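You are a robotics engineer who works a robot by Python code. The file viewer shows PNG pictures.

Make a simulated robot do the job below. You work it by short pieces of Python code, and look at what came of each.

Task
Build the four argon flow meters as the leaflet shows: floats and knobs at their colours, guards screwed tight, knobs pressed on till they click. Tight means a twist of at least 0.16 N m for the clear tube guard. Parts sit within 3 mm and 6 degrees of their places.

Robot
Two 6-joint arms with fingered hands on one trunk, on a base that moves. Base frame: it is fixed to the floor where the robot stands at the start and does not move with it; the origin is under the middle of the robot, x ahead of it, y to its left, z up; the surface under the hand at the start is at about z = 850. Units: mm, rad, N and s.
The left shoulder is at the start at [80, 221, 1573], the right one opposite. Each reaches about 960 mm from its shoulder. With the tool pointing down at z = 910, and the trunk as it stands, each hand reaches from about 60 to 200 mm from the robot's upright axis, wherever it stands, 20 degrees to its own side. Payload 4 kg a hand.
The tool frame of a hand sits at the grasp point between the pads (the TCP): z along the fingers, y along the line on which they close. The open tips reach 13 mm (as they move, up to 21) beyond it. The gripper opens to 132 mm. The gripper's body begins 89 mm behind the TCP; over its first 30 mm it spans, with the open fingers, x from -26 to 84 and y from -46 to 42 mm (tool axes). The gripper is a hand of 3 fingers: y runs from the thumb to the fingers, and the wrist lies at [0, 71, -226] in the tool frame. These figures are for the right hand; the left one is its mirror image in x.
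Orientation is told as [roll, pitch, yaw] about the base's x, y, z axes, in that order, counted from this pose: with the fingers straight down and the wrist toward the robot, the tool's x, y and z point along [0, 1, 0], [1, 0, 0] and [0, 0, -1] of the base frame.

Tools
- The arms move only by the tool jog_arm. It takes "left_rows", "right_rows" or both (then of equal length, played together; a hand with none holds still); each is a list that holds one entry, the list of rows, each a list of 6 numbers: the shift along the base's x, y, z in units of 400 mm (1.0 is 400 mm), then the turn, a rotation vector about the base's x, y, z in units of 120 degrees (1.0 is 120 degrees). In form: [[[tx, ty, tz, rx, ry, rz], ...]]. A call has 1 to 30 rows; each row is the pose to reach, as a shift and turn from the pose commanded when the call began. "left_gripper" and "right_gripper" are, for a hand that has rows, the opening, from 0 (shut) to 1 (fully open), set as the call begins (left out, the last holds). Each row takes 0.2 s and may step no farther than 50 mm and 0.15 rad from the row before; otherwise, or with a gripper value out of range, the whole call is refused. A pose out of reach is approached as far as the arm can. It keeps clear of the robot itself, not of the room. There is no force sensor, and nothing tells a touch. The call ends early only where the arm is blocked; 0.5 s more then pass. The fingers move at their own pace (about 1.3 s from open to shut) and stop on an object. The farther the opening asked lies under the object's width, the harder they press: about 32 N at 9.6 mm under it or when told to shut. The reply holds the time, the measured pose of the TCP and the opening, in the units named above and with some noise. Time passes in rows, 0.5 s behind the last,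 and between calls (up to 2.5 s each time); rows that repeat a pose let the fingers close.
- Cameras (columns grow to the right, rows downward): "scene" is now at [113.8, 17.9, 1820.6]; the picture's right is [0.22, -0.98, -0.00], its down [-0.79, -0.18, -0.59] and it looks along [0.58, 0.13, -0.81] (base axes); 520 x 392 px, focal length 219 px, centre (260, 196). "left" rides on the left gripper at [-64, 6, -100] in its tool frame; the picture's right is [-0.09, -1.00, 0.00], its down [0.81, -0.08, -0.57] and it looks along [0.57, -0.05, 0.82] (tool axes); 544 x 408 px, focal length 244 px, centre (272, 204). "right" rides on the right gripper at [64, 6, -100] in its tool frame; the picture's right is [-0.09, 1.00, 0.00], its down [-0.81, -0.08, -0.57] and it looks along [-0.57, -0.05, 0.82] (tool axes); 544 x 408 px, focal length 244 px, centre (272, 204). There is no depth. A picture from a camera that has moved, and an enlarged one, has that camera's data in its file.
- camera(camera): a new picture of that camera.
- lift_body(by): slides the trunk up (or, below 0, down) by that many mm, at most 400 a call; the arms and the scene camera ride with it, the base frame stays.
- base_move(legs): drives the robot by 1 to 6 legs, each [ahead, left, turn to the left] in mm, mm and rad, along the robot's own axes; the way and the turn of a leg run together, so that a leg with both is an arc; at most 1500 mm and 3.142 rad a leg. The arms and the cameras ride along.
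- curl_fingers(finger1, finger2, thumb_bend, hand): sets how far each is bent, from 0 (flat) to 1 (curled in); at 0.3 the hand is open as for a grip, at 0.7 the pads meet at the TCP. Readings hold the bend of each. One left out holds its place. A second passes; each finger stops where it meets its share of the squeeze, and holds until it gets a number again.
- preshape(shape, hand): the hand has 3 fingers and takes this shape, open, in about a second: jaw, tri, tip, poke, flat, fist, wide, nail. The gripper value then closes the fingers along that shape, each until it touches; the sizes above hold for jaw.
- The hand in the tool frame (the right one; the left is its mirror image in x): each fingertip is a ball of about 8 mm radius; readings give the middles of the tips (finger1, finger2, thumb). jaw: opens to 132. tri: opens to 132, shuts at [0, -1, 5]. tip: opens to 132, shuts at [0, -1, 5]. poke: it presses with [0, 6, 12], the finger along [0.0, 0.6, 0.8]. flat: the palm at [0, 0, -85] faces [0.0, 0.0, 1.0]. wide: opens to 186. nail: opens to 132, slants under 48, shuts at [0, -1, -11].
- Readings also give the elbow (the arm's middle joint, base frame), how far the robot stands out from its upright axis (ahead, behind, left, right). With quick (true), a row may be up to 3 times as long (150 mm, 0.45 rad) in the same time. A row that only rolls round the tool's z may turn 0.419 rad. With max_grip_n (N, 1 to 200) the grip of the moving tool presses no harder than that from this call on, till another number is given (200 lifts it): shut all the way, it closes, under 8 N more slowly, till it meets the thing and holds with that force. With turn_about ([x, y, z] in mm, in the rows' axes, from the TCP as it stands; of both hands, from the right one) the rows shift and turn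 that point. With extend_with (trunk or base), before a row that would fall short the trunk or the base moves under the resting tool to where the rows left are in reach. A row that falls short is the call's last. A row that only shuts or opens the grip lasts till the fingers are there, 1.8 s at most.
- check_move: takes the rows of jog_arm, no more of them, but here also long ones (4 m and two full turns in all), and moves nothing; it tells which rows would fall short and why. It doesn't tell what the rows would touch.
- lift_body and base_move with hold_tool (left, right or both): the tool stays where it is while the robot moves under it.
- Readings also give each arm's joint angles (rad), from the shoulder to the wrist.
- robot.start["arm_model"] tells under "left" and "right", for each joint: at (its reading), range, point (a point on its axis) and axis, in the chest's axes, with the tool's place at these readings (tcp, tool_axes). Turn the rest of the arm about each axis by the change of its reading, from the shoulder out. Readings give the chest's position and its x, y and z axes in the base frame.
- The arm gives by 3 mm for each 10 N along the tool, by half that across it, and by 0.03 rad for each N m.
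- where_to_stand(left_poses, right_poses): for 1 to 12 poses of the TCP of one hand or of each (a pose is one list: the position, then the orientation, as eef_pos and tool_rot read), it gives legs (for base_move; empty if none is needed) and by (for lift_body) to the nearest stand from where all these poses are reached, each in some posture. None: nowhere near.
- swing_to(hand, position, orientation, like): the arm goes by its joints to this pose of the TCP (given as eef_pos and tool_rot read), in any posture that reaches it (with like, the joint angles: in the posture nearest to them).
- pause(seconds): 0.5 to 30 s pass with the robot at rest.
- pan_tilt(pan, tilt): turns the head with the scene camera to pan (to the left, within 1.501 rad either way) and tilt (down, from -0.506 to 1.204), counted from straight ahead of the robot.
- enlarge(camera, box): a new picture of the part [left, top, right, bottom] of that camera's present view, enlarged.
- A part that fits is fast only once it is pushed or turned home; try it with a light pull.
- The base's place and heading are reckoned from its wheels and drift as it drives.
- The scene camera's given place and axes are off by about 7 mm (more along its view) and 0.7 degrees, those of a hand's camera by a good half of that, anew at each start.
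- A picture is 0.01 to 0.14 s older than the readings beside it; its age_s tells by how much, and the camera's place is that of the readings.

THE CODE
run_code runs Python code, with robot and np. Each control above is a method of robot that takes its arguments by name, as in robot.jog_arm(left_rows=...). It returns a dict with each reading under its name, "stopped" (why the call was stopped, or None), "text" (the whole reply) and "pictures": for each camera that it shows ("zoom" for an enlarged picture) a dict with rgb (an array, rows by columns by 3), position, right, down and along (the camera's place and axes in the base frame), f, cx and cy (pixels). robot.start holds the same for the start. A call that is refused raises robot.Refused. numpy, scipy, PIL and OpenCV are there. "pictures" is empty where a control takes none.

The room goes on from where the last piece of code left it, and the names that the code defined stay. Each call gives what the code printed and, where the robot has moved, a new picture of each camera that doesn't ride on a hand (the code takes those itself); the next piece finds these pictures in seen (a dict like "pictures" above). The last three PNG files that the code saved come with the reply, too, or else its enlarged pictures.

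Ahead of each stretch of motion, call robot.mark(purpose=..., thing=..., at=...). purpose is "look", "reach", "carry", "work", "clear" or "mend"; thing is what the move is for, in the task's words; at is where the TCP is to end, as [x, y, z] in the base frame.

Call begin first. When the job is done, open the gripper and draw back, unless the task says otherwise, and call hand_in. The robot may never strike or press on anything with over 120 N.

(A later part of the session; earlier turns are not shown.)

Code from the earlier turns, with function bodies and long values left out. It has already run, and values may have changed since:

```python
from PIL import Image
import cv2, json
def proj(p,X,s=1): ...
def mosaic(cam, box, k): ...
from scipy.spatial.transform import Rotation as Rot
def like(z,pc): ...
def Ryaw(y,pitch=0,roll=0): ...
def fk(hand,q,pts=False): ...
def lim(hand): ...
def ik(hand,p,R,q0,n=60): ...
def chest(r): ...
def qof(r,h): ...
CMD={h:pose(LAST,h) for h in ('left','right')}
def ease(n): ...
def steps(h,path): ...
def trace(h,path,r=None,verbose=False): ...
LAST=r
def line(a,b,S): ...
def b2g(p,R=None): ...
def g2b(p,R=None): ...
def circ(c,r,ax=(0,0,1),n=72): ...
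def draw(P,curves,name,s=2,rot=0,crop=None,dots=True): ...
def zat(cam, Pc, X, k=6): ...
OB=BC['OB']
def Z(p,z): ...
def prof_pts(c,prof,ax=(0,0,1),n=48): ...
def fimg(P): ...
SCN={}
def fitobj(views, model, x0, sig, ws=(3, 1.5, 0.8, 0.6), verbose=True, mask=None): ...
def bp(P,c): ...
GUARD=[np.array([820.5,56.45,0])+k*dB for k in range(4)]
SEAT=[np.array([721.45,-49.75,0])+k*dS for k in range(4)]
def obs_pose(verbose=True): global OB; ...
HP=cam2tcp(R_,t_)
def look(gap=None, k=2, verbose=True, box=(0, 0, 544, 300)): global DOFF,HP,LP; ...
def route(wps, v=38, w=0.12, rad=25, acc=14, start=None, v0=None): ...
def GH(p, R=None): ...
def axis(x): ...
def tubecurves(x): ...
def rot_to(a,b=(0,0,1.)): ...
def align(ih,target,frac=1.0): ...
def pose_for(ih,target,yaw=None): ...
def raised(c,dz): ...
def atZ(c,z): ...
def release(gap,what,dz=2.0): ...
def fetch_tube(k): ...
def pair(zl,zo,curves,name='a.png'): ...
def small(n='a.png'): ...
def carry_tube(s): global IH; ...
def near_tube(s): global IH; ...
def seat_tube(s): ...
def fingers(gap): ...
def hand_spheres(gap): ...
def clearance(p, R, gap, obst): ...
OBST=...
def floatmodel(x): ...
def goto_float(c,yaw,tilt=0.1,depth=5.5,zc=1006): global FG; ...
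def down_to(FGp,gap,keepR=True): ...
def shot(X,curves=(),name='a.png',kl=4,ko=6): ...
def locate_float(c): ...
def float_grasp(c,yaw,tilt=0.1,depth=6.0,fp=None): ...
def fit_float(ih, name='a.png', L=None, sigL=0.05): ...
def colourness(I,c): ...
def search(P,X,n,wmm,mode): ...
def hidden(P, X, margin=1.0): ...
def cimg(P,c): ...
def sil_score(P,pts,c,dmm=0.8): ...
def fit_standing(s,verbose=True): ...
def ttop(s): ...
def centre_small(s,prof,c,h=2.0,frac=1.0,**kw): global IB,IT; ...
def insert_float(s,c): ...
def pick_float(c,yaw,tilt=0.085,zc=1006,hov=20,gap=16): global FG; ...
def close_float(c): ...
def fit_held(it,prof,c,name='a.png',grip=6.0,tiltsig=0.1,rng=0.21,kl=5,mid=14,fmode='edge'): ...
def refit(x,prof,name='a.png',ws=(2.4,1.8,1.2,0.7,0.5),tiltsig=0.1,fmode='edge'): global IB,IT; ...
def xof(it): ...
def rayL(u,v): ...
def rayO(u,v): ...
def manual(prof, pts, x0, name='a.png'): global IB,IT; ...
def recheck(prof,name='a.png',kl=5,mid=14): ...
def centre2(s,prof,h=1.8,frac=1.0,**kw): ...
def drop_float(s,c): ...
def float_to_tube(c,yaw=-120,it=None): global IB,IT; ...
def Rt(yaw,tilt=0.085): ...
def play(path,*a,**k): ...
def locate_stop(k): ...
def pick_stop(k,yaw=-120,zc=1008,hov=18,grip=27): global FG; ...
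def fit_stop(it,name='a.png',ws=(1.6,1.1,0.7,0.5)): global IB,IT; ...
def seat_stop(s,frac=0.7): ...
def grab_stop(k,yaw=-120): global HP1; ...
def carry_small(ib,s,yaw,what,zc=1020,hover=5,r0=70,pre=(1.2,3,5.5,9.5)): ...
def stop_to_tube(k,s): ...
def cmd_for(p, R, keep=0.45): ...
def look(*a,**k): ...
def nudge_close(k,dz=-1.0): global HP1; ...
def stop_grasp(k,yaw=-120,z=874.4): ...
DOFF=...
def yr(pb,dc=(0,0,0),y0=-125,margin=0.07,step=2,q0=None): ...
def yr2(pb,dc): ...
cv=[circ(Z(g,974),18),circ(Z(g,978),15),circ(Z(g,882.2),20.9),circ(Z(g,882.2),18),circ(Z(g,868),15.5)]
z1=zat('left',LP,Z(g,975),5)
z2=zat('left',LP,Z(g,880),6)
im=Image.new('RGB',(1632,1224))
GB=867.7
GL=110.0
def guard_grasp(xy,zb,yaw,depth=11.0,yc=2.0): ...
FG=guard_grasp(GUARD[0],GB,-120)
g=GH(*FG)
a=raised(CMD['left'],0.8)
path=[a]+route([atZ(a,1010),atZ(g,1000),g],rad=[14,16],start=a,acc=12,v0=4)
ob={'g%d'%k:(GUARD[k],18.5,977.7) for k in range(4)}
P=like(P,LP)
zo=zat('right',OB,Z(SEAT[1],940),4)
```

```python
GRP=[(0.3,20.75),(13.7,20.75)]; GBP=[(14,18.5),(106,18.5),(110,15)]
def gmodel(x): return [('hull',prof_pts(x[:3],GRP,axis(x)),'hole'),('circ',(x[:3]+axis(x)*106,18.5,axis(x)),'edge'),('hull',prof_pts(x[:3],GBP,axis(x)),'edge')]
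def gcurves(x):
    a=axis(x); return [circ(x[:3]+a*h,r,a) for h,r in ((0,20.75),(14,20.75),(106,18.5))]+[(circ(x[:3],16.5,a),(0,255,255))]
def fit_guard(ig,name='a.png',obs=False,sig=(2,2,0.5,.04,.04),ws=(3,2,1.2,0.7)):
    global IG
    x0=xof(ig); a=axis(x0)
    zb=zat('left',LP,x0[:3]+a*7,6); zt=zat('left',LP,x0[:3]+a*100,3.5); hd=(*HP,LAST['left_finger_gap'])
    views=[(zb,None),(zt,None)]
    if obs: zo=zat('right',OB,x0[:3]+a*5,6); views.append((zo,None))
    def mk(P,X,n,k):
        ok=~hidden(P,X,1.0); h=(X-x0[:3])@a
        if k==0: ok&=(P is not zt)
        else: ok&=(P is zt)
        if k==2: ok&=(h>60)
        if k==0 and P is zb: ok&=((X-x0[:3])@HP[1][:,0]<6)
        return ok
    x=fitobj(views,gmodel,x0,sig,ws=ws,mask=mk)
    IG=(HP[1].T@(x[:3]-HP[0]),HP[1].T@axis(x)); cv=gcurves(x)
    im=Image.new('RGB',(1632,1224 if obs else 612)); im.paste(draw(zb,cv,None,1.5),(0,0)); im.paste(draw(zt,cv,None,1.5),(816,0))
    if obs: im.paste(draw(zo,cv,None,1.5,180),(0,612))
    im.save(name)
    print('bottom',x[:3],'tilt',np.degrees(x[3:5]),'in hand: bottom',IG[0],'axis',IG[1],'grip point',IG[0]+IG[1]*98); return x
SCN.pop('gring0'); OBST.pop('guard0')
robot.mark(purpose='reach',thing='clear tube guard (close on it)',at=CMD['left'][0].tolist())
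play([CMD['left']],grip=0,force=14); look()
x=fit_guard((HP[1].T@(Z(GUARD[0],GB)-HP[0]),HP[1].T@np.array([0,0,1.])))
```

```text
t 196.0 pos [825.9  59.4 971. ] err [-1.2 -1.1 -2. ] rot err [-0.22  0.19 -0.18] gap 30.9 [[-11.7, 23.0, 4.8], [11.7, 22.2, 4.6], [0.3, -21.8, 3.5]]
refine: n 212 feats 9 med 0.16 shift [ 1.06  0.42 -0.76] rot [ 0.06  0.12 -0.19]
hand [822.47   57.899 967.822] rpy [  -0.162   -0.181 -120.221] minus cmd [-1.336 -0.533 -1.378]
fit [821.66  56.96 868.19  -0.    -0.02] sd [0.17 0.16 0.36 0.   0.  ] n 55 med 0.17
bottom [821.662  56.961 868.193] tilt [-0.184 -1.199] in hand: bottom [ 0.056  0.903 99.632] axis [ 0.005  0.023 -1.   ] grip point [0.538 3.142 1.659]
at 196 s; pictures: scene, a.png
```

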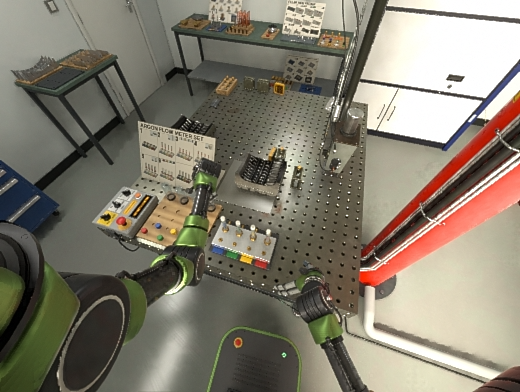

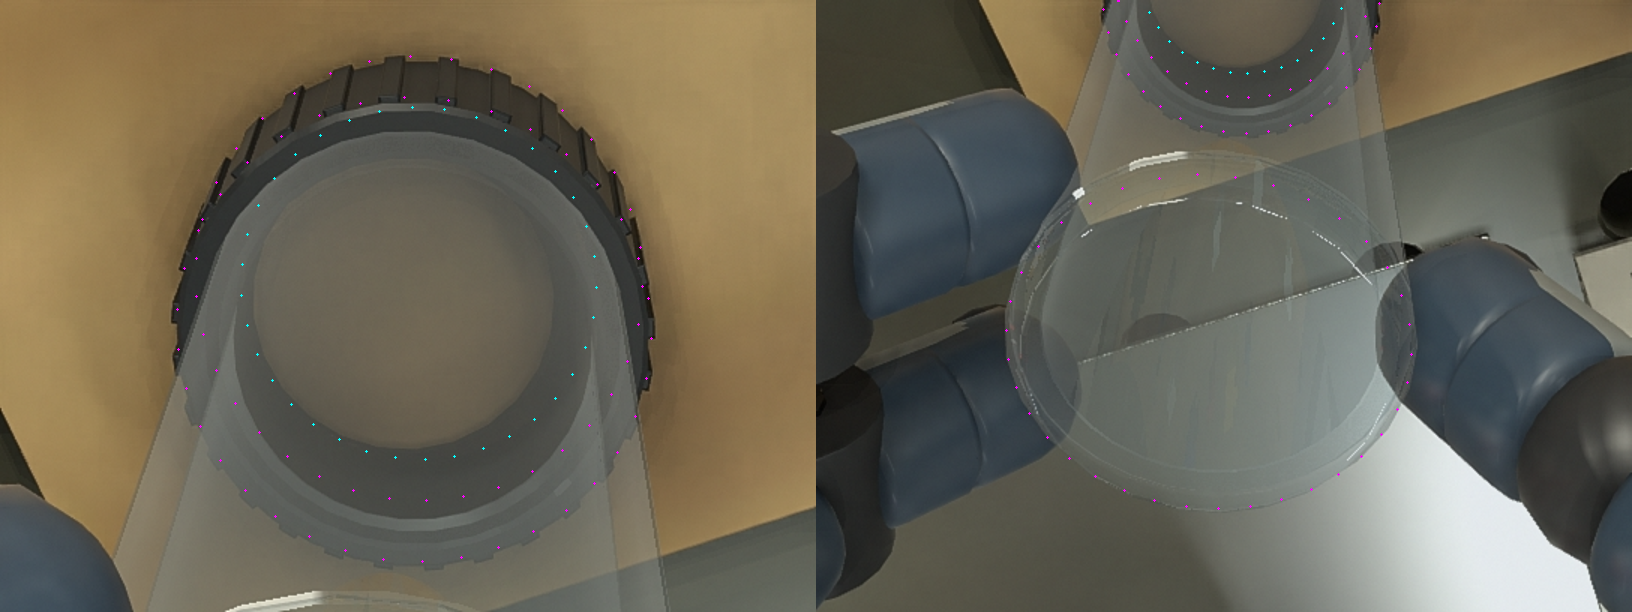

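```python
def guard_path(s,ig,yaw,zb=996):
    h=GH(*pose_for(ig,Z(SEAT[s],zb),np.radians(yaw))); a=CMD['left']
    d=(a[0]-h[0])[:2]; L=np.linalg.norm(d); d=d/L
    w1=raised(a,55); w2=(np.array([*(h[0][:2]+d*45),h[0][2]+9]),h[1])
    return [w1,w2,h]
def guard_clear(path,ig,s):
    worst=(99,None)
    for a,b in zip([CMD['left']]+path,path):
        for p,R in line(a,b,(0.25,0.5,0.75,1)):
            pp,RR=b2g(p,R); c=pp+DOFF+RR@ig[0]
            ob=[(SEAT[k],(21 if k<s else 9),(1000 if k<s else 988)) for k in range(4) if not(k==s and np.linalg.norm(c[:2]-SEAT[s][:2])<4)]+[(v[0],21,978) for n,v in OBST.items() if n.startswith('guard')]
            for xy,r,top in ob:
                dr=np.linalg.norm(c[:2]-xy[:2])-r-21; dz=c[2]-top; dd=np.hypot(max(dr,0),max(dz,0))+min(max(dr,dz),0)
                if dd<worst[0]: worst=(dd,c.round(0))
    return worst
path=route(guard_path(0,IG,-118),rad=[45,28]); print(len(path),trace('left',path),guard_clear(path,IG,0))
robot.mark(purpose='carry',thing='clear tube guard to the blue seat',at=raised(path[-1],-104)[0].tolist())
play(path); look(); obs_pose(False)
x=fit_guard(IG,obs=True,sig=(2,2,1,.04,.04)); print('off',x[:2]-SEAT[0][:2])
```

```text
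9 (np.float64(0.24), array([-0.045,  0.228,  1.918, -0.613, -1.772, -2.252])) (np.float64(8.941272191534381), array([725., -46., 997.]))
t 198.2 pos [ 727.9  -43.2 1100.5] err [0.  1.2 1.1] rot err [ 0.17 -0.16 -0.17] gap 31.0 [[-11.7, 23.0, 4.8], [11.7, 22.2, 4.6], [0.3, -21.8, 3.5]]
refine: n 794 feats 27 med 0.19 shift [1.58 0.73 0.28] rot [ 0.16 -0.06 -0.1 ]
hand [ 724.571  -45.464 1096.438] rpy [   0.285   -1.028 -118.094] minus cmd [0.411 0.622 0.854]
fit [723.84 -47.45 997.19  -0.    -0.01] sd [0.13 0.15 0.12 0.   0.  ] n 80 med 0.2
bottom [723.839 -47.449 997.185] tilt [-0.238 -0.537] in hand: bottom [-0.205  0.314 99.275] axis [ 0.006  0.028 -1.   ] grip point [0.355 3.075 1.315]
off [2.389 2.301]
at 198 s; pictures: scene, a.png
```

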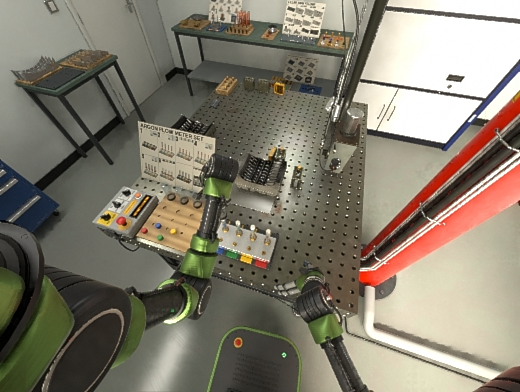

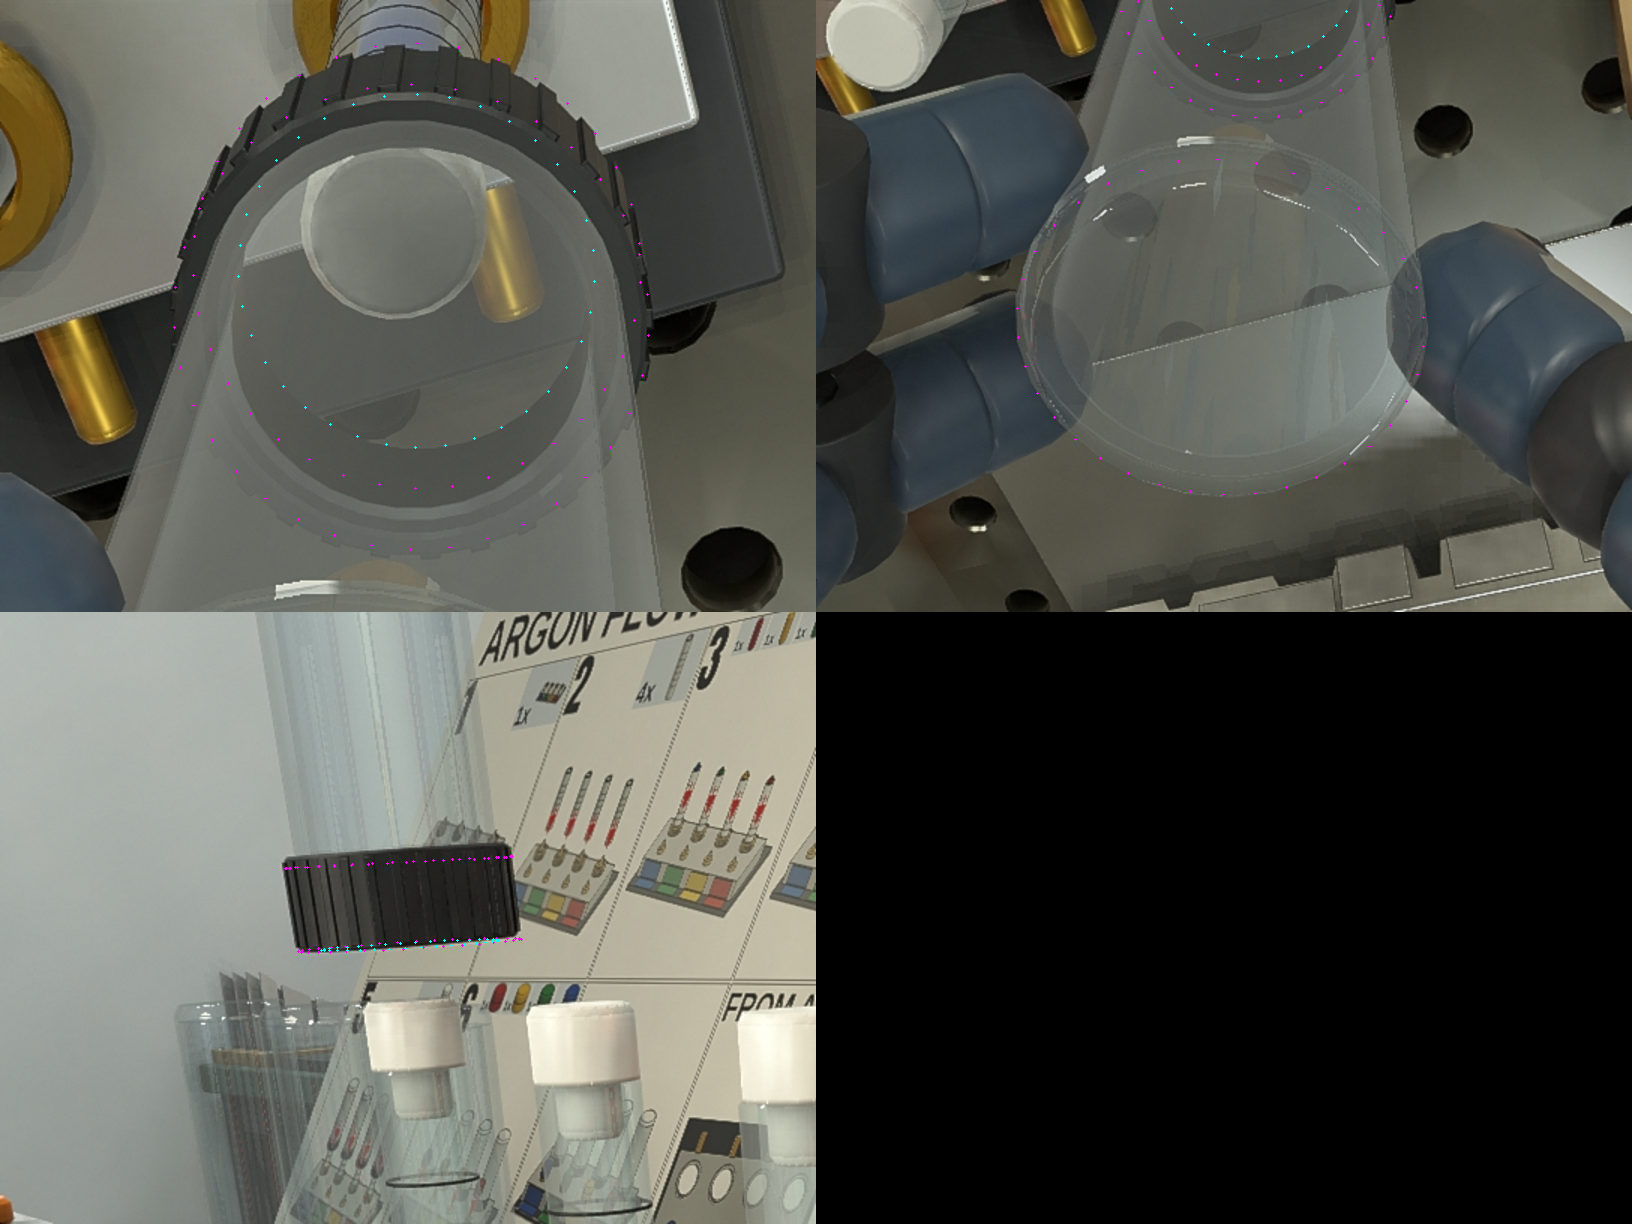

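```python
GRP=[(0,20.3),(0.7,20.75),(15,20.75),(16,20.0)]
def gpose(s,zb,yaw,ig=None): return pose_for(IG if ig is None else ig,Z(SEAT[s],zb),np.radians(yaw))
y0=-118;y1=-81
path=[GH(*gpose(0,z,y0+(y1-y0)*u)) for z,u in ((993,0.02),(983,0.1),(966,0.27),(946,0.48),(927,0.69),(913,0.87),(905,0.97),(902.5,1))]
print(trace('left',path),steps('left',path))
robot.mark(purpose='carry',thing='clear tube guard over the blue tube',at=path[-1][0].tolist())
play(path); look(); obs_pose(False)
x=fit_guard(IG,obs=True,sig=(1.5,1.5,1,.03,.03)); print('off',x[:2]-SEAT[0][:2])
```

```text
(np.float64(0.09), array([-0.054,  0.247,  1.601, -0.702, -1.917, -1.578])) (np.float64(20.004501983985577), 0.13561208287995963)
t 200.2 pos [ 726.1  -42.8 1003.9] err [ 0.1  1.6 -1.6] rot err [-0.1  -0.03 -0.05] gap 28.3 [[-12.6, 22.0, 5.0], [11.7, 22.2, 4.6], [-0.3, -23.1, 4.0]]
refine: n 540 feats 21 med 0.16 shift [-0.5   1.11 -0.1 ] rot [ 0.02  0.09 -0.07]
hand [ 719.464  -44.991 1001.231] rpy [  0.163  -1.607 -81.04 ] minus cmd [-2.841  1.144 -0.495]
fit [719.39 -50.02 902.    -0.01   0.02] sd [0.12 0.13 0.11 0.   0.  ] n 92 med 0.15
bottom [719.394 -50.019 902.002] tilt [-0.555  1.191] in hand: bottom [-1.135  2.171 99.327] axis [-0.003  0.006 -1.   ] grip point [-1.476  2.761  1.329]
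off [-2.056 -0.269]
at 200 s; pictures: scene, a.png
```

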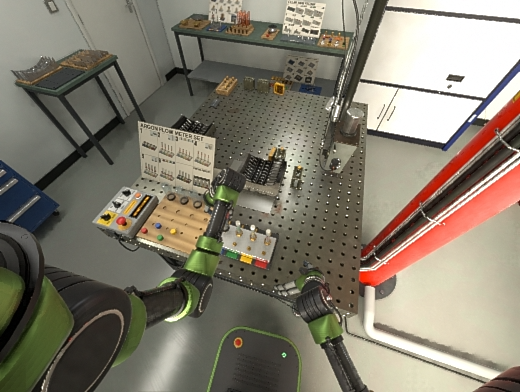

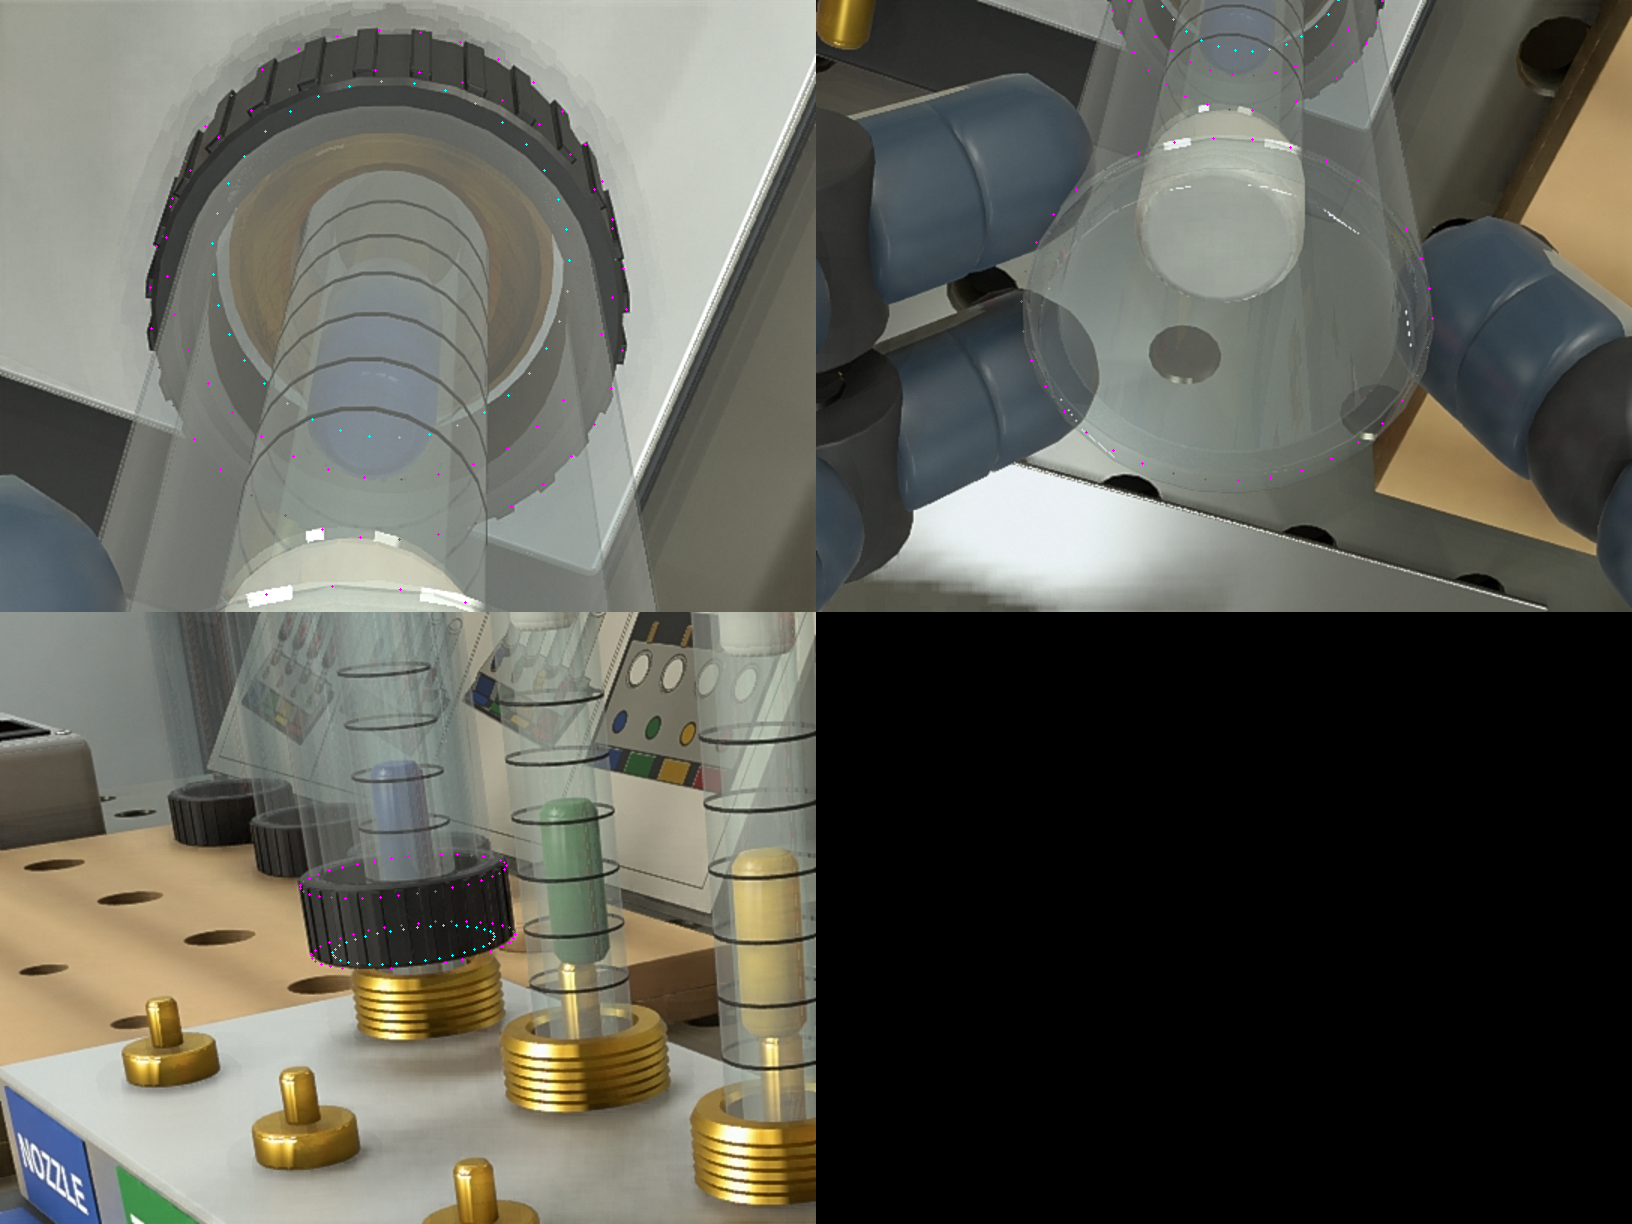

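```python
def gmodel(x): return [('hull',prof_pts(x[:3],GRP,axis(x)),'hole'),('circ',(x[:3]+axis(x)*106,18.5,axis(x)),'edge'),('hull',prof_pts(x[:3],GBP,axis(x),n=64),'edge')]
def fit_guard(ig,name='a.png',obs=True,sig=(1.5,1.5,1,.02,.02),ws=(2.4,1.6,1.0,0.6),verbose=True):
    global IG,GX
    x0=xof(ig); a=axis(x0)
    zb=zat('left',LP,x0[:3]+a*7,6); zt=zat('left',LP,x0[:3]+a*100,3.5)
    views=[(zb,None),(zt,None)]; zo=None
    if obs: zo=zat('right',OB,x0[:3]+a*5,6); views.append((zo,None))
    def mk(P,X,n,k):
        ok=~hidden(P,X,0.3); h=(X-x0[:3])@a; xx=(X-x0[:3]-np.outer(h,a))@HP[1][:,0]
        if k==0: ok&=(P is not zt)
        else: ok&=(P is zt)
        if k==1: ok&=(xx>-3)
        if k==2: ok&=(h>50)&(h<100)
        if k==0 and P is zb: ok&=(xx<6)
        return ok
    x=fitobj(views,gmodel,x0,sig,ws=ws,mask=mk,verbose=False)
    IG=(HP[1].T@(x[:3]-HP[0]),HP[1].T@axis(x)); cv=gcurves(x); GX=x; fit_guard.z=(zb,zt,zo)
    if name:
        im=Image.new('RGB',(1632,1224 if obs else 612)); im.paste(draw(zb,cv,None,1.5),(0,0)); im.paste(draw(zt,cv,None,1.5),(816,0))
        if obs: im.paste(draw(zo,cv,None,1.5,180),(0,612)); im.paste(draw(zo,[],None,1.5,180),(816,612))
        im.save(name)
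    if verbose: print('bottom',x[:3],'tilt',np.degrees(x[3:5]).round(1),'| in hand: bottom',IG[0].round(1),'axis',IG[1],'grip point',(IG[0]+IG[1]*98).round(1),'n',fitobj.n,fitobj.med.round(2))
    return x
def gcurves(x):
    a=axis(x); return [circ(x[:3]+a*h,r,a) for h,r in ((0.5,20.75),(15.2,20.75),(106,18.5))]+[(circ(x[:3],16.5,a),(0,255,255))]
x=fit_guard((IG[0],np.array([0.012,0.006,-1])),None)
path=[align(IG,Z(SEAT[0],z),1.0) for z in (900.5,898.3,896,894)]
print(trace('left',path),steps('left',path))
robot.mark(purpose='carry',thing='set the clear tube guard on the blue seat thread',at=path[-1][0].tolist())
SCN.pop('seat0')
play(path); look(); obs_pose(False)
x=fit_guard(IG); print('off',x[:2]-SEAT[0][:2])
```

```text
bottom [719.282 -50.332 901.811] tilt [0.1 1.6] | in hand: bottom [-1.3  2.5 99.5] axis [ 0.008  0.    -1.   ] grip point [-0.5  2.5  1.5] n 71 0.14
(np.float64(0.09), array([-0.07 ,  0.247,  1.572, -0.724, -1.901, -1.552])) (np.float64(2.4150508500524293), 0.028198065560043745)
t 201.5 pos [726.4 -45.  998.8] err [-1.   0.7  1.2] rot err [-0.11  0.16  0.19] gap 28.3 [[-12.6, 22.0, 5.0], [11.7, 22.2, 4.6], [-0.3, -23.1, 4.0]]
refine: n 505 feats 20 med 0.16 shift [-0.18  1.24 -0.32] rot [-0.06  0.1   0.01]
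hand [721.25  -46.971 993.424] rpy [  0.482  -0.069 -80.959] minus cmd [-2.494  0.426 -0.33 ]
bottom [721.299 -49.471 893.778] tilt [ 0.2 -0. ] | in hand: bottom [-1.2  2.4 99.6] axis [ 0.011  0.002 -1.   ] grip point [-0.1  2.5  1.6] n 78 0.14
off [-0.151  0.279]
at 201 s; pictures: scene, a.png
```

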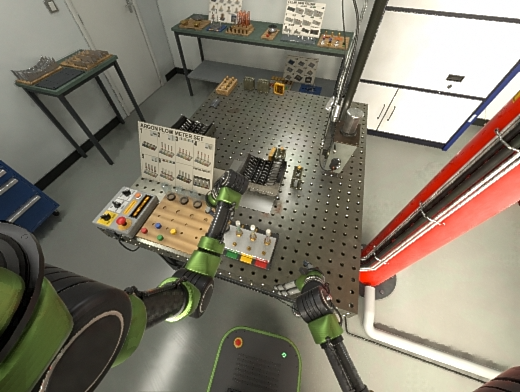

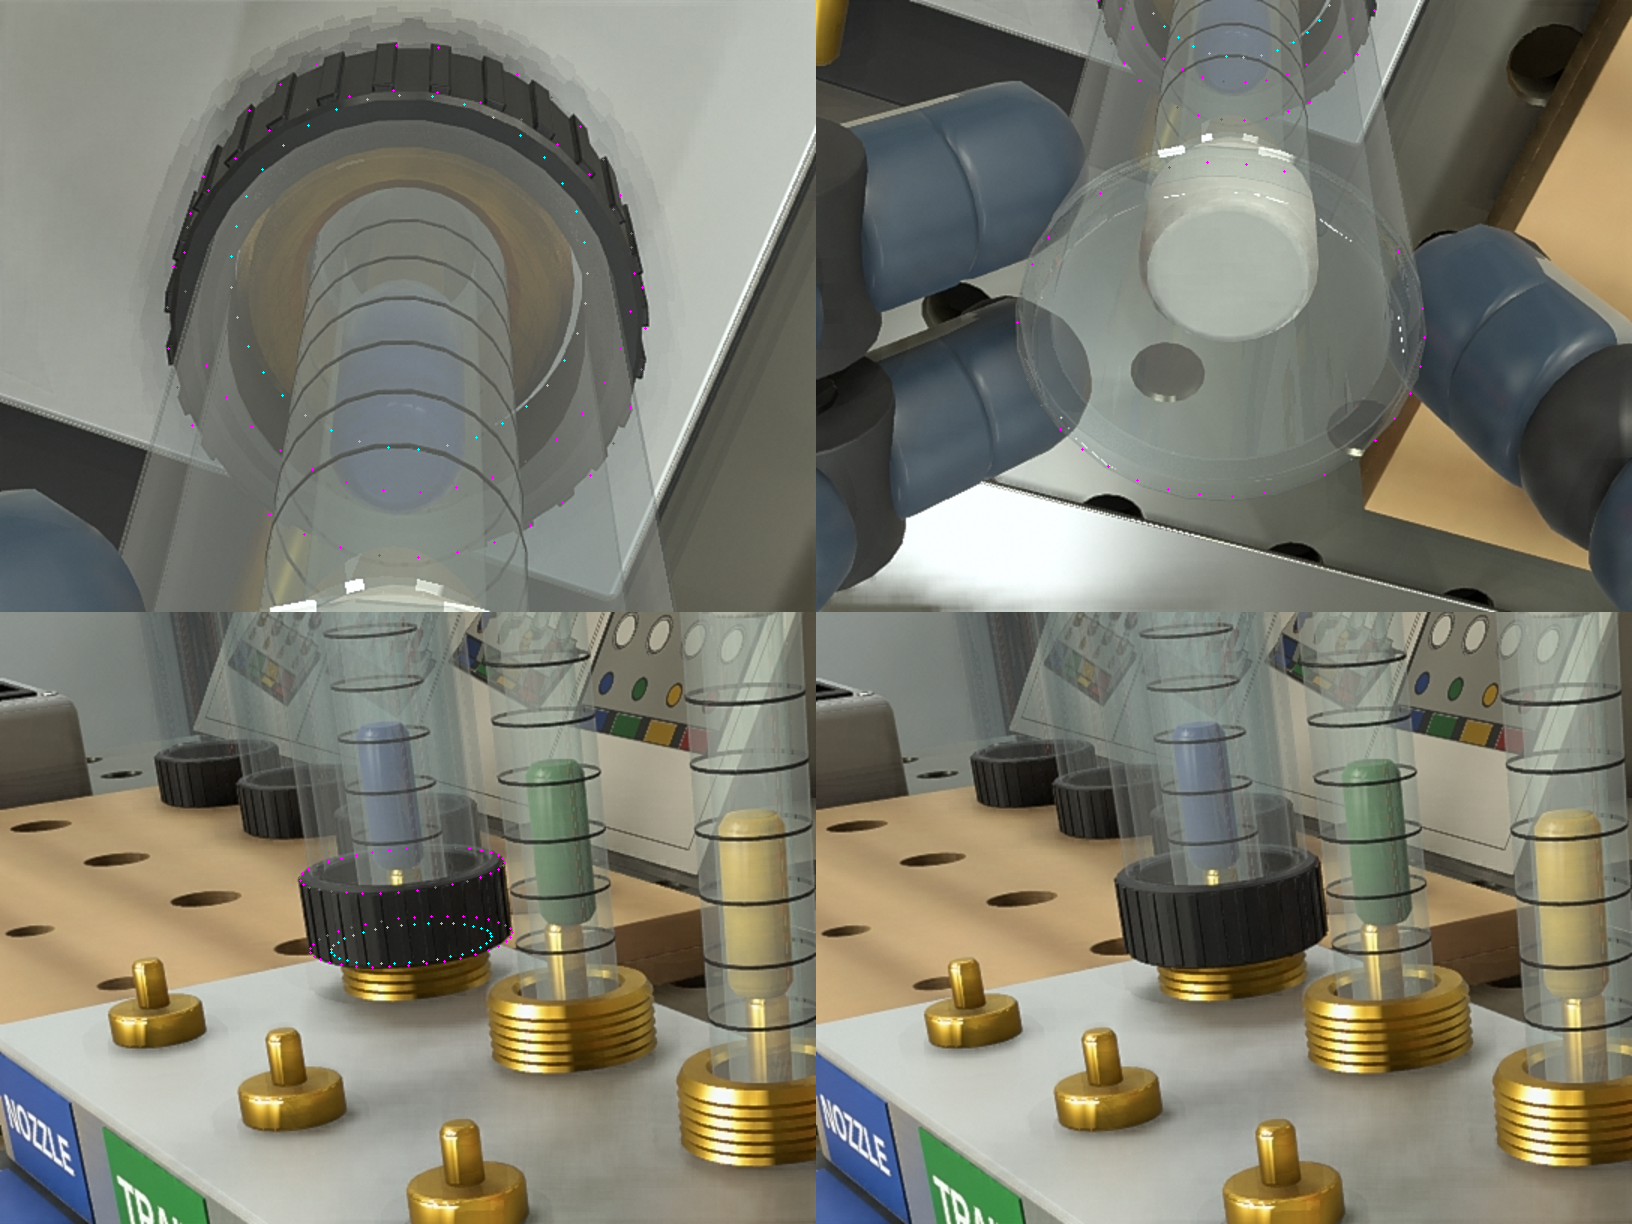

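```python
path=[raised(CMD['left'],d) for d in (-2,-4.3)]
robot.mark(purpose='carry',thing='set the clear tube guard on the blue seat thread',at=path[-1][0].tolist())
play(path); look(); obs_pose(False)
x=fit_guard(IG,sig=(1,1,2,.01,.01),ws=(3,2,1.2,0.7,0.5)); print('off',x[:2]-SEAT[0][:2])
```

```text
t 202.0 pos [727.1 -47.3 995.9] err [-0.3 -1.6  2.6] rot err [-0.1   0.05  0.19] gap 28.4 [[-12.6, 22.0, 5.0], [11.7, 22.2, 4.6], [-0.3, -23.1, 4.0]]
refine: n 493 feats 19 med 0.17 shift [0.6  0.89 1.01] rot [-0.    0.03  0.02]
hand [721.964 -47.151 991.433] rpy [  0.555  -0.067 -80.957] minus cmd [-1.78   0.246  1.979]
bottom [721.623 -49.731 892.084] tilt [0.3 0.1] | in hand: bottom [-1.7  2.4 99.3] axis [ 0.015  0.001 -1.   ] grip point [-0.2  2.5  1.4] n 74 0.13
off [0.173 0.019]
at 202 s; pictures: scene, a.png
```

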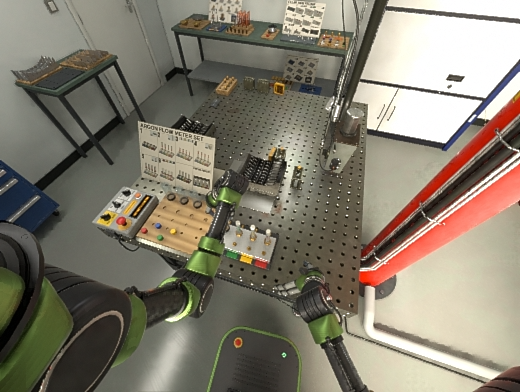

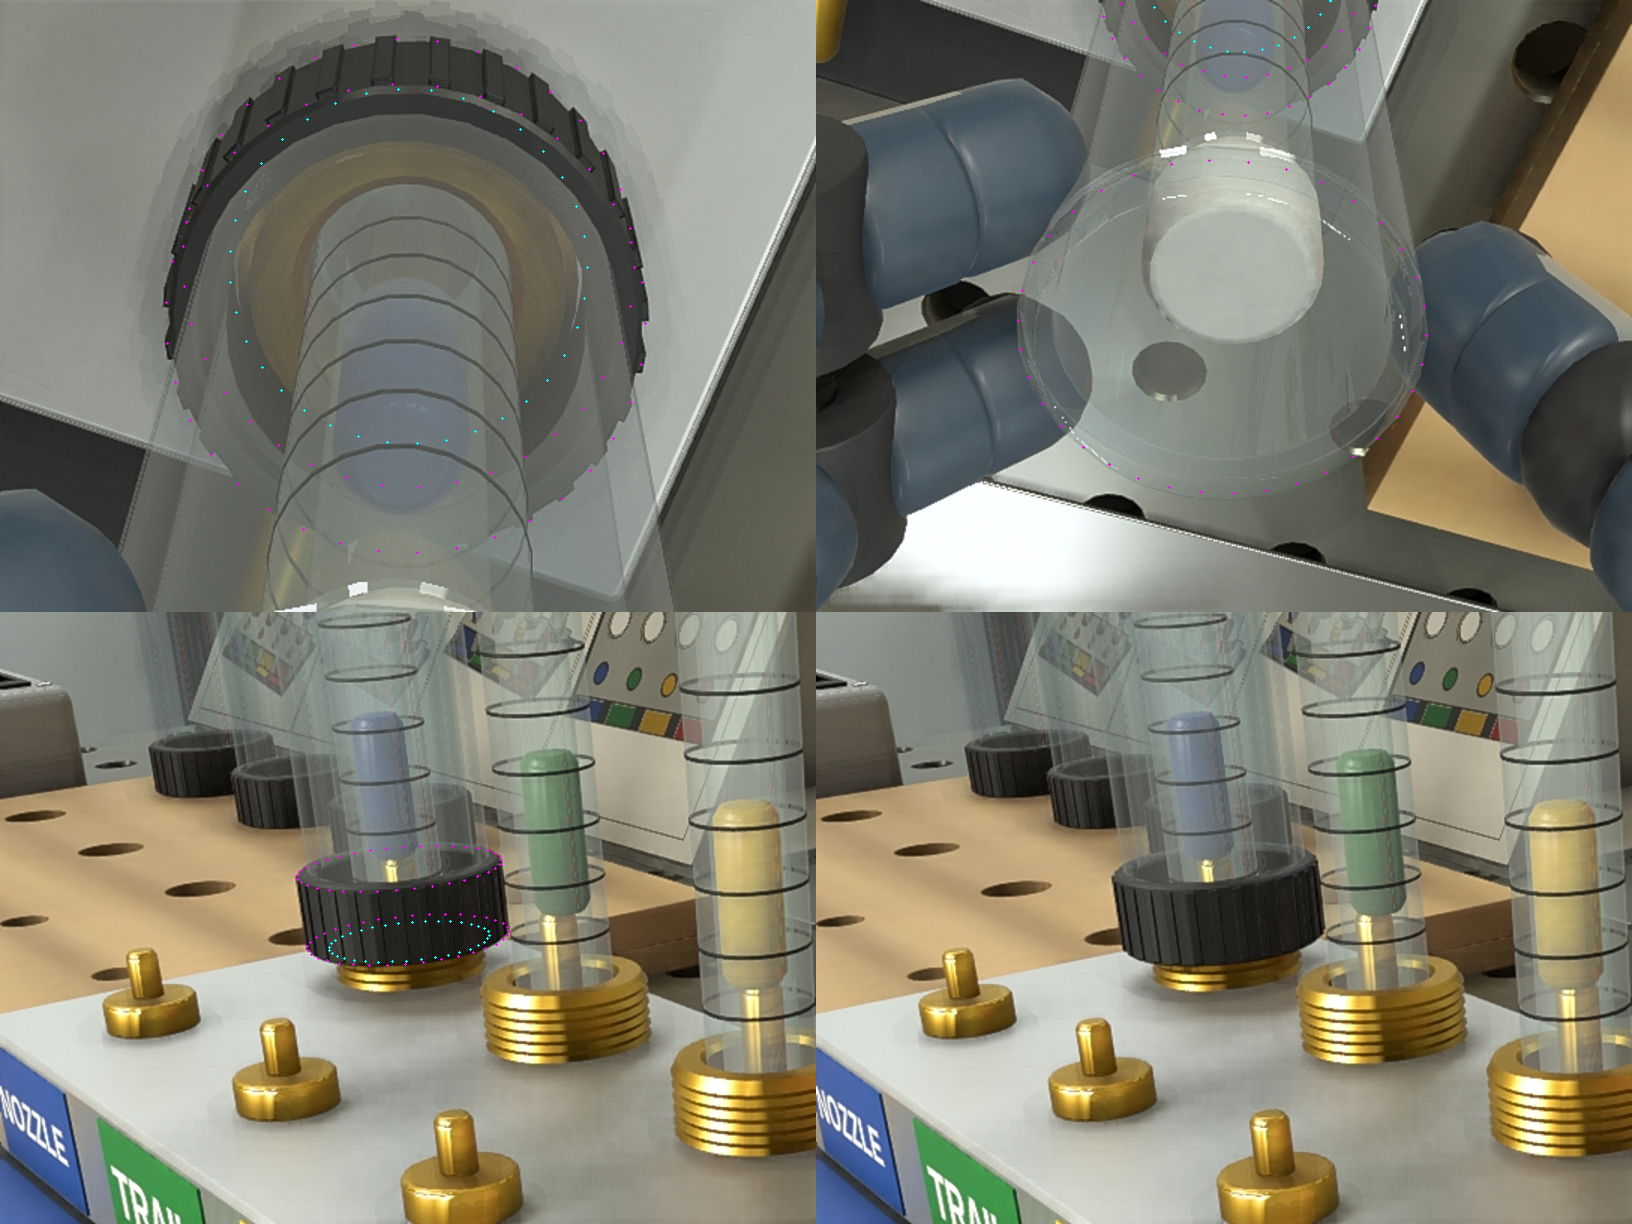

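```python
def ribs(x,P,N=None):
    # brightness round the knurled ring against azimuth (table frame)
    a=axis(x); d=P['position']-x[:3]; az0=np.degrees(np.arctan2(d[1],d[0])); th=np.arange(-55,55,0.25)+az0
    img=fimg(P).mean(-1).astype(np.float32); out=[]
    for h in np.linspace(3,13,11):
        X=x[:3]+a*h+20.6*np.stack([np.cos(np.radians(th)),np.sin(np.radians(th)),0*th],-1); uv=proj(P,X)-0.5
        out.append(cv2.remap(img,uv[None,:,0].astype(np.float32),uv[None,:,1].astype(np.float32),cv2.INTER_LINEAR)[0])
    return th,np.mean(out,0)
RB=[(ribs(GX,fit_guard.z[0]),ribs(GX,fit_guard.z[2]))]
def turn_path(c,piv,dyaw,dz=0,n=None,shift=(0,0),w=0.145):
    if n is None:
        n=3
        while np.diff(np.r_[0,ease(n)]).max()*abs(np.radians(dyaw))>w: n+=1
    out=[]
    for s in ease(n):
        Q=Rot.from_rotvec([0,0,np.radians(dyaw)*s]).as_matrix(); out.append((piv+Q@(c[0]-piv)+np.array([shift[0],shift[1],dz])*s,Q@c[1]))
    return out
c=CMD['left']; piv=c[0]+c[1]@(IG[0]+IG[1]*98)
path=turn_path(c,piv,-83,shift=(-0.4,0.8)); print(len(path),trace('left',path),steps('left',path))
robot.mark(purpose='work',thing='screw the clear tube guard on the blue seat',at=path[-1][0].tolist())
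play(path); look(); obs_pose(False)
x=fit_guard((HP[1].T@(GX[:3]-[0,0,0.6]-HP[0]),HP[1].T@axis(GX)),sig=(1,1,2,.01,.01)); print('off',x[:2]-SEAT[0][:2])
RB.append((ribs(GX,fit_guard.z[0]),ribs(GX,fit_guard.z[2])))
```

```text
13 (np.float64(0.11), array([ 0.048,  0.045,  1.817, -0.153, -1.182, -2.895])) (np.float64(0.287109784804165), 0.1357035700684488)
t 205.2 pos [729.7 -48.5 994.3] err [ 0.1 -1.6  1. ] rot err [-0.09 -0.06 -0.06] gap 28.8 [[-12.4, 23.1, 5.3], [11.7, 22.2, 4.6], [-0.3, -23.1, 4.0]]
refine: n 391 feats 17 med 0.16 shift [ 0.76 -0.29  0.56] rot [0.04 0.03 0.01]
hand [724.619 -50.158 990.586] rpy [   0.638   -0.058 -164.073] minus cmd [-1.317 -1.565  1.132]
bottom [721.568 -49.735 891.799] tilt [ 0.1 -0.3] | in hand: bottom [-2.3  2.7 98.8] axis [ 0.018  0.    -1.   ] grip point [-0.6  2.8  0.8] n 73 0.16
off [0.118 0.015]
at 205 s; pictures: scene, a.png
```

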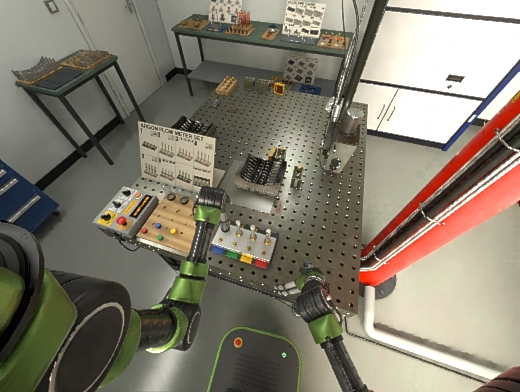

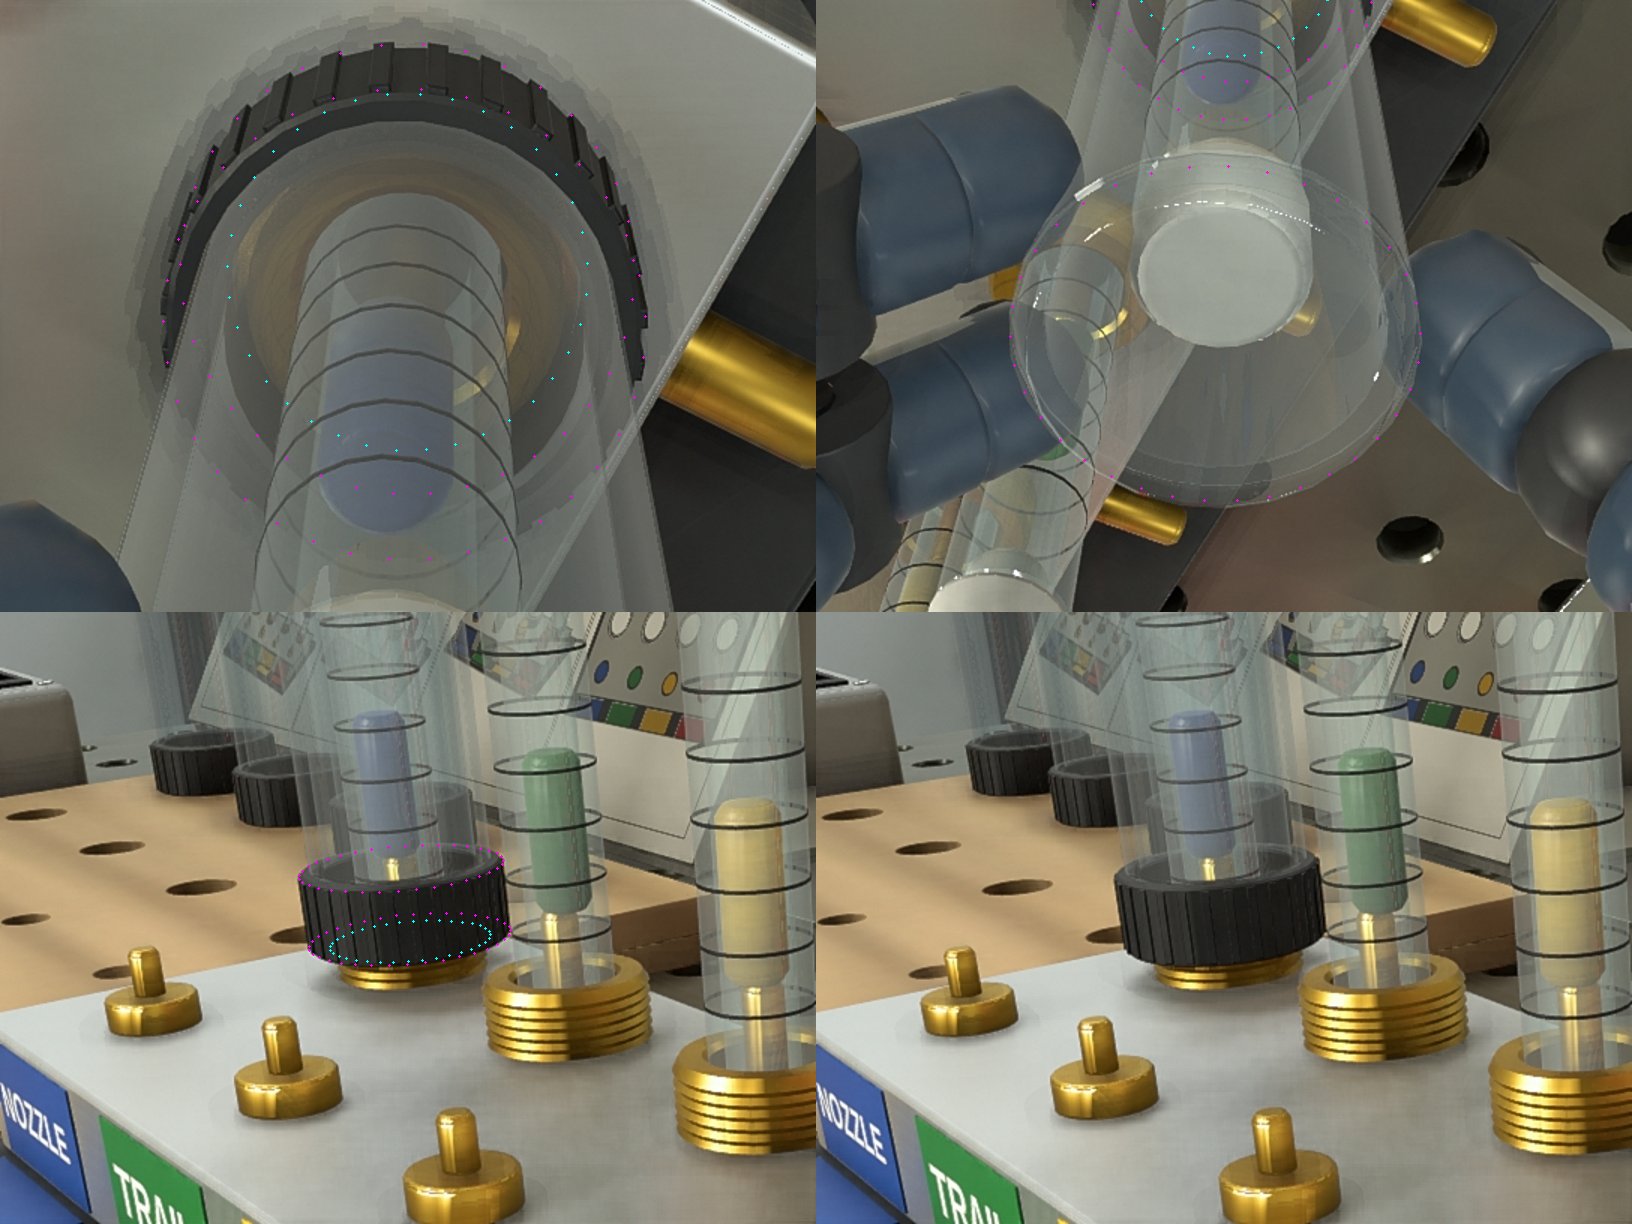

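```python
q=qof(LAST,'left'); t,R,Pp,A=fk('left',q,True)
print('last axis in tool',R.T@A[5],'point',R.T@(Pp[5]-t)); print('5th',R.T@A[4],R.T@(Pp[4]-t))
def yr3(pb,dc=(0,0,0),tilt=0,y0=-125,margin=0.07,step=3,roll=0):
    c,A=chest(LAST); c=c+np.array(dc,float); L=lim('left')
    RR=lambda y:Ryaw(np.radians(y))@Rot.from_rotvec([np.radians(tilt),np.radians(roll),0]).as_matrix()
    q,ok=ik('left',A.T@(pb-c),A.T@RR(y0),np.array([-0.04,0.131,1.717,-0.576,-1.513,-2.119]))
    if not ok: return None
    out=[]
    for s in (-1,1):
        qq=q.copy(); y=y0; mx=0; el=9
        while abs(y)<400:
            q2,ok=ik('left',A.T@(pb-c),A.T@RR(y+s*step),qq,20)
            if not ok or (q2-L[:,0]).min()<margin or (L[:,1]-q2).min()<margin or q2[2]<0.25: break
            qq=q2; y+=s*step; mx=max(mx,abs(qq[4])); el=min(el,qq[2])
        out.append((y,round(float(mx),2),round(float(el),2)))
    return out
for s in (0,3):
  for dc in [(0,0,0),(0,0,55),(-50,0,55)]:
    for tilt in (-20,-15,-10,-5,0,5):
        print(s,dc,tilt,yr3(g2b(Z(SEAT[s],988)),dc,tilt))
import matplotlib
print('ok')
```

```text
last axis in tool [ 0.     0.643 -0.766] point [  -0.03    25.618 -171.991]
5th [0.97  0.186 0.156] [  -0.038   70.612 -225.736]
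0 (0, 0, 0) -20 [(-161, 1.59, 1.58), (-68, 1.93, 1.59)]
0 (0, 0, 0) -15 [(-161, 1.55, 1.64), (-71, 1.93, 1.61)]
0 (0, 0, 0) -10 [(-164, 1.51, 1.68), (-74, 1.93, 1.59)]
0 (0, 0, 0) -5 [(-164, 1.47, 1.72), (-77, 1.92, 1.57)]
0 (0, 0, 0) 0 [(-164, 1.42, 1.74), (-77, 1.94, 1.53)]
0 (0, 0, 0) 5 [(-164, 1.38, 1.76), (-80, 1.92, 1.51)]
0 (0, 0, 55) -20 [(-161, 1.44, 1.43), (-41, 1.93, 1.45)]
0 (0, 0, 55) -15 [(-164, 1.4, 1.5), (-50, 1.93, 1.45)]
0 (0, 0, 55) -10 [(-164, 1.37, 1.54), (-56, 1.93, 1.41)]
0 (0, 0, 55) -5 [(-164, 1.33, 1.57), (-62, 1.92, 1.37)]
0 (0, 0, 55) 0 [(-164, 1.29, 1.6), (-65, 1.93, 1.33)]
0 (0, 0, 55) 5 [(-167, 1.26, 1.61), (-68, 1.92, 1.28)]
0 (-50, 0, 55) -20 [(-164, 1.38, 1.22), (-29, 1.93, 1.24)]
0 (-50, 0, 55) -15 [(-164, 1.35, 1.3), (-41, 1.92, 1.24)]
0 (-50, 0, 55) -10 [(-164, 1.32, 1.35), (-47, 1.93, 1.17)]
0 (-50, 0, 55) -5 [(-164, 1.29, 1.39), (-53, 1.92, 1.11)]
0 (-50, 0, 55) 0 [(-167, 1.26, 1.42), (-56, 1.93, 1.04)]
0 (-50, 0, 55) 5 [(-167, 1.23, 1.44), (-59, 1.92, 0.96)]
3 (0, 0, 0) -20 [(-185, 1.71, 1.54), (-92, 1.92, 1.57)]
3 (0, 0, 0) -15 [(-188, 1.69, 1.59), (-95, 1.93, 1.57)]
3 (0, 0, 0) -10 [(-188, 1.68, 1.61), (-98, 1.93, 1.55)]
3 (0, 0, 0) -5 [(-188, 1.67, 1.62), (-101, 1.92, 1.53)]
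3 (0, 0, 0) 0 [(-188, 1.66, 1.62), (-101, 1.93, 1.5)]
3 (0, 0, 0) 5 [(-191, 1.65, 1.61), (-104, 1.92, 1.47)]
3 (0, 0, 55) -20 [(-188, 1.56, 1.4), (-65, 1.92, 1.43)]
3 (0, 0, 55) -15 [(-188, 1.55, 1.45), (-74, 1.92, 1.42)]
3 (0, 0, 55) -10 [(-188, 1.55, 1.47), (-80, 1.93, 1.37)]
3 (0, 0, 55) -5 [(-188, 1.54, 1.47), (-86, 1.91, 1.33)]
3 (0, 0, 55) 0 [(-191, 1.54, 1.47), (-89, 1.92, 1.28)]
3 (0, 0, 55) 5 [(-191, 1.54, 1.46), (-92, 1.92, 1.24)]
3 (-50, 0, 55) -20 [(-185, 1.49, 1.19), (-47, 1.93, 1.23)]
3 (-50, 0, 55) -15 [(-185, 1.48, 1.25), (-59, 1.93, 1.2)]
3 (-50, 0, 55) -10 [(-185, 1.48, 1.28), (-68, 1.92, 1.13)]
3 (-50, 0, 55) -5 [(-188, 1.47, 1.29), (-71, 1.94, 1.06)]
3 (-50, 0, 55) 0 [(-188, 1.47, 1.29), (-77, 1.92, 0.99)]
3 (-50, 0, 55) 5 [(-188, 1.47, 1.29), (-80, 1.92, 0.91)]
Traceback (most recent call last):
  File "code109", line 21, in <module>
    import matplotlib
ModuleNotFoundError: No module named 'matplotlib'
at 205 s; pictures: none, as the robot has not moved
```

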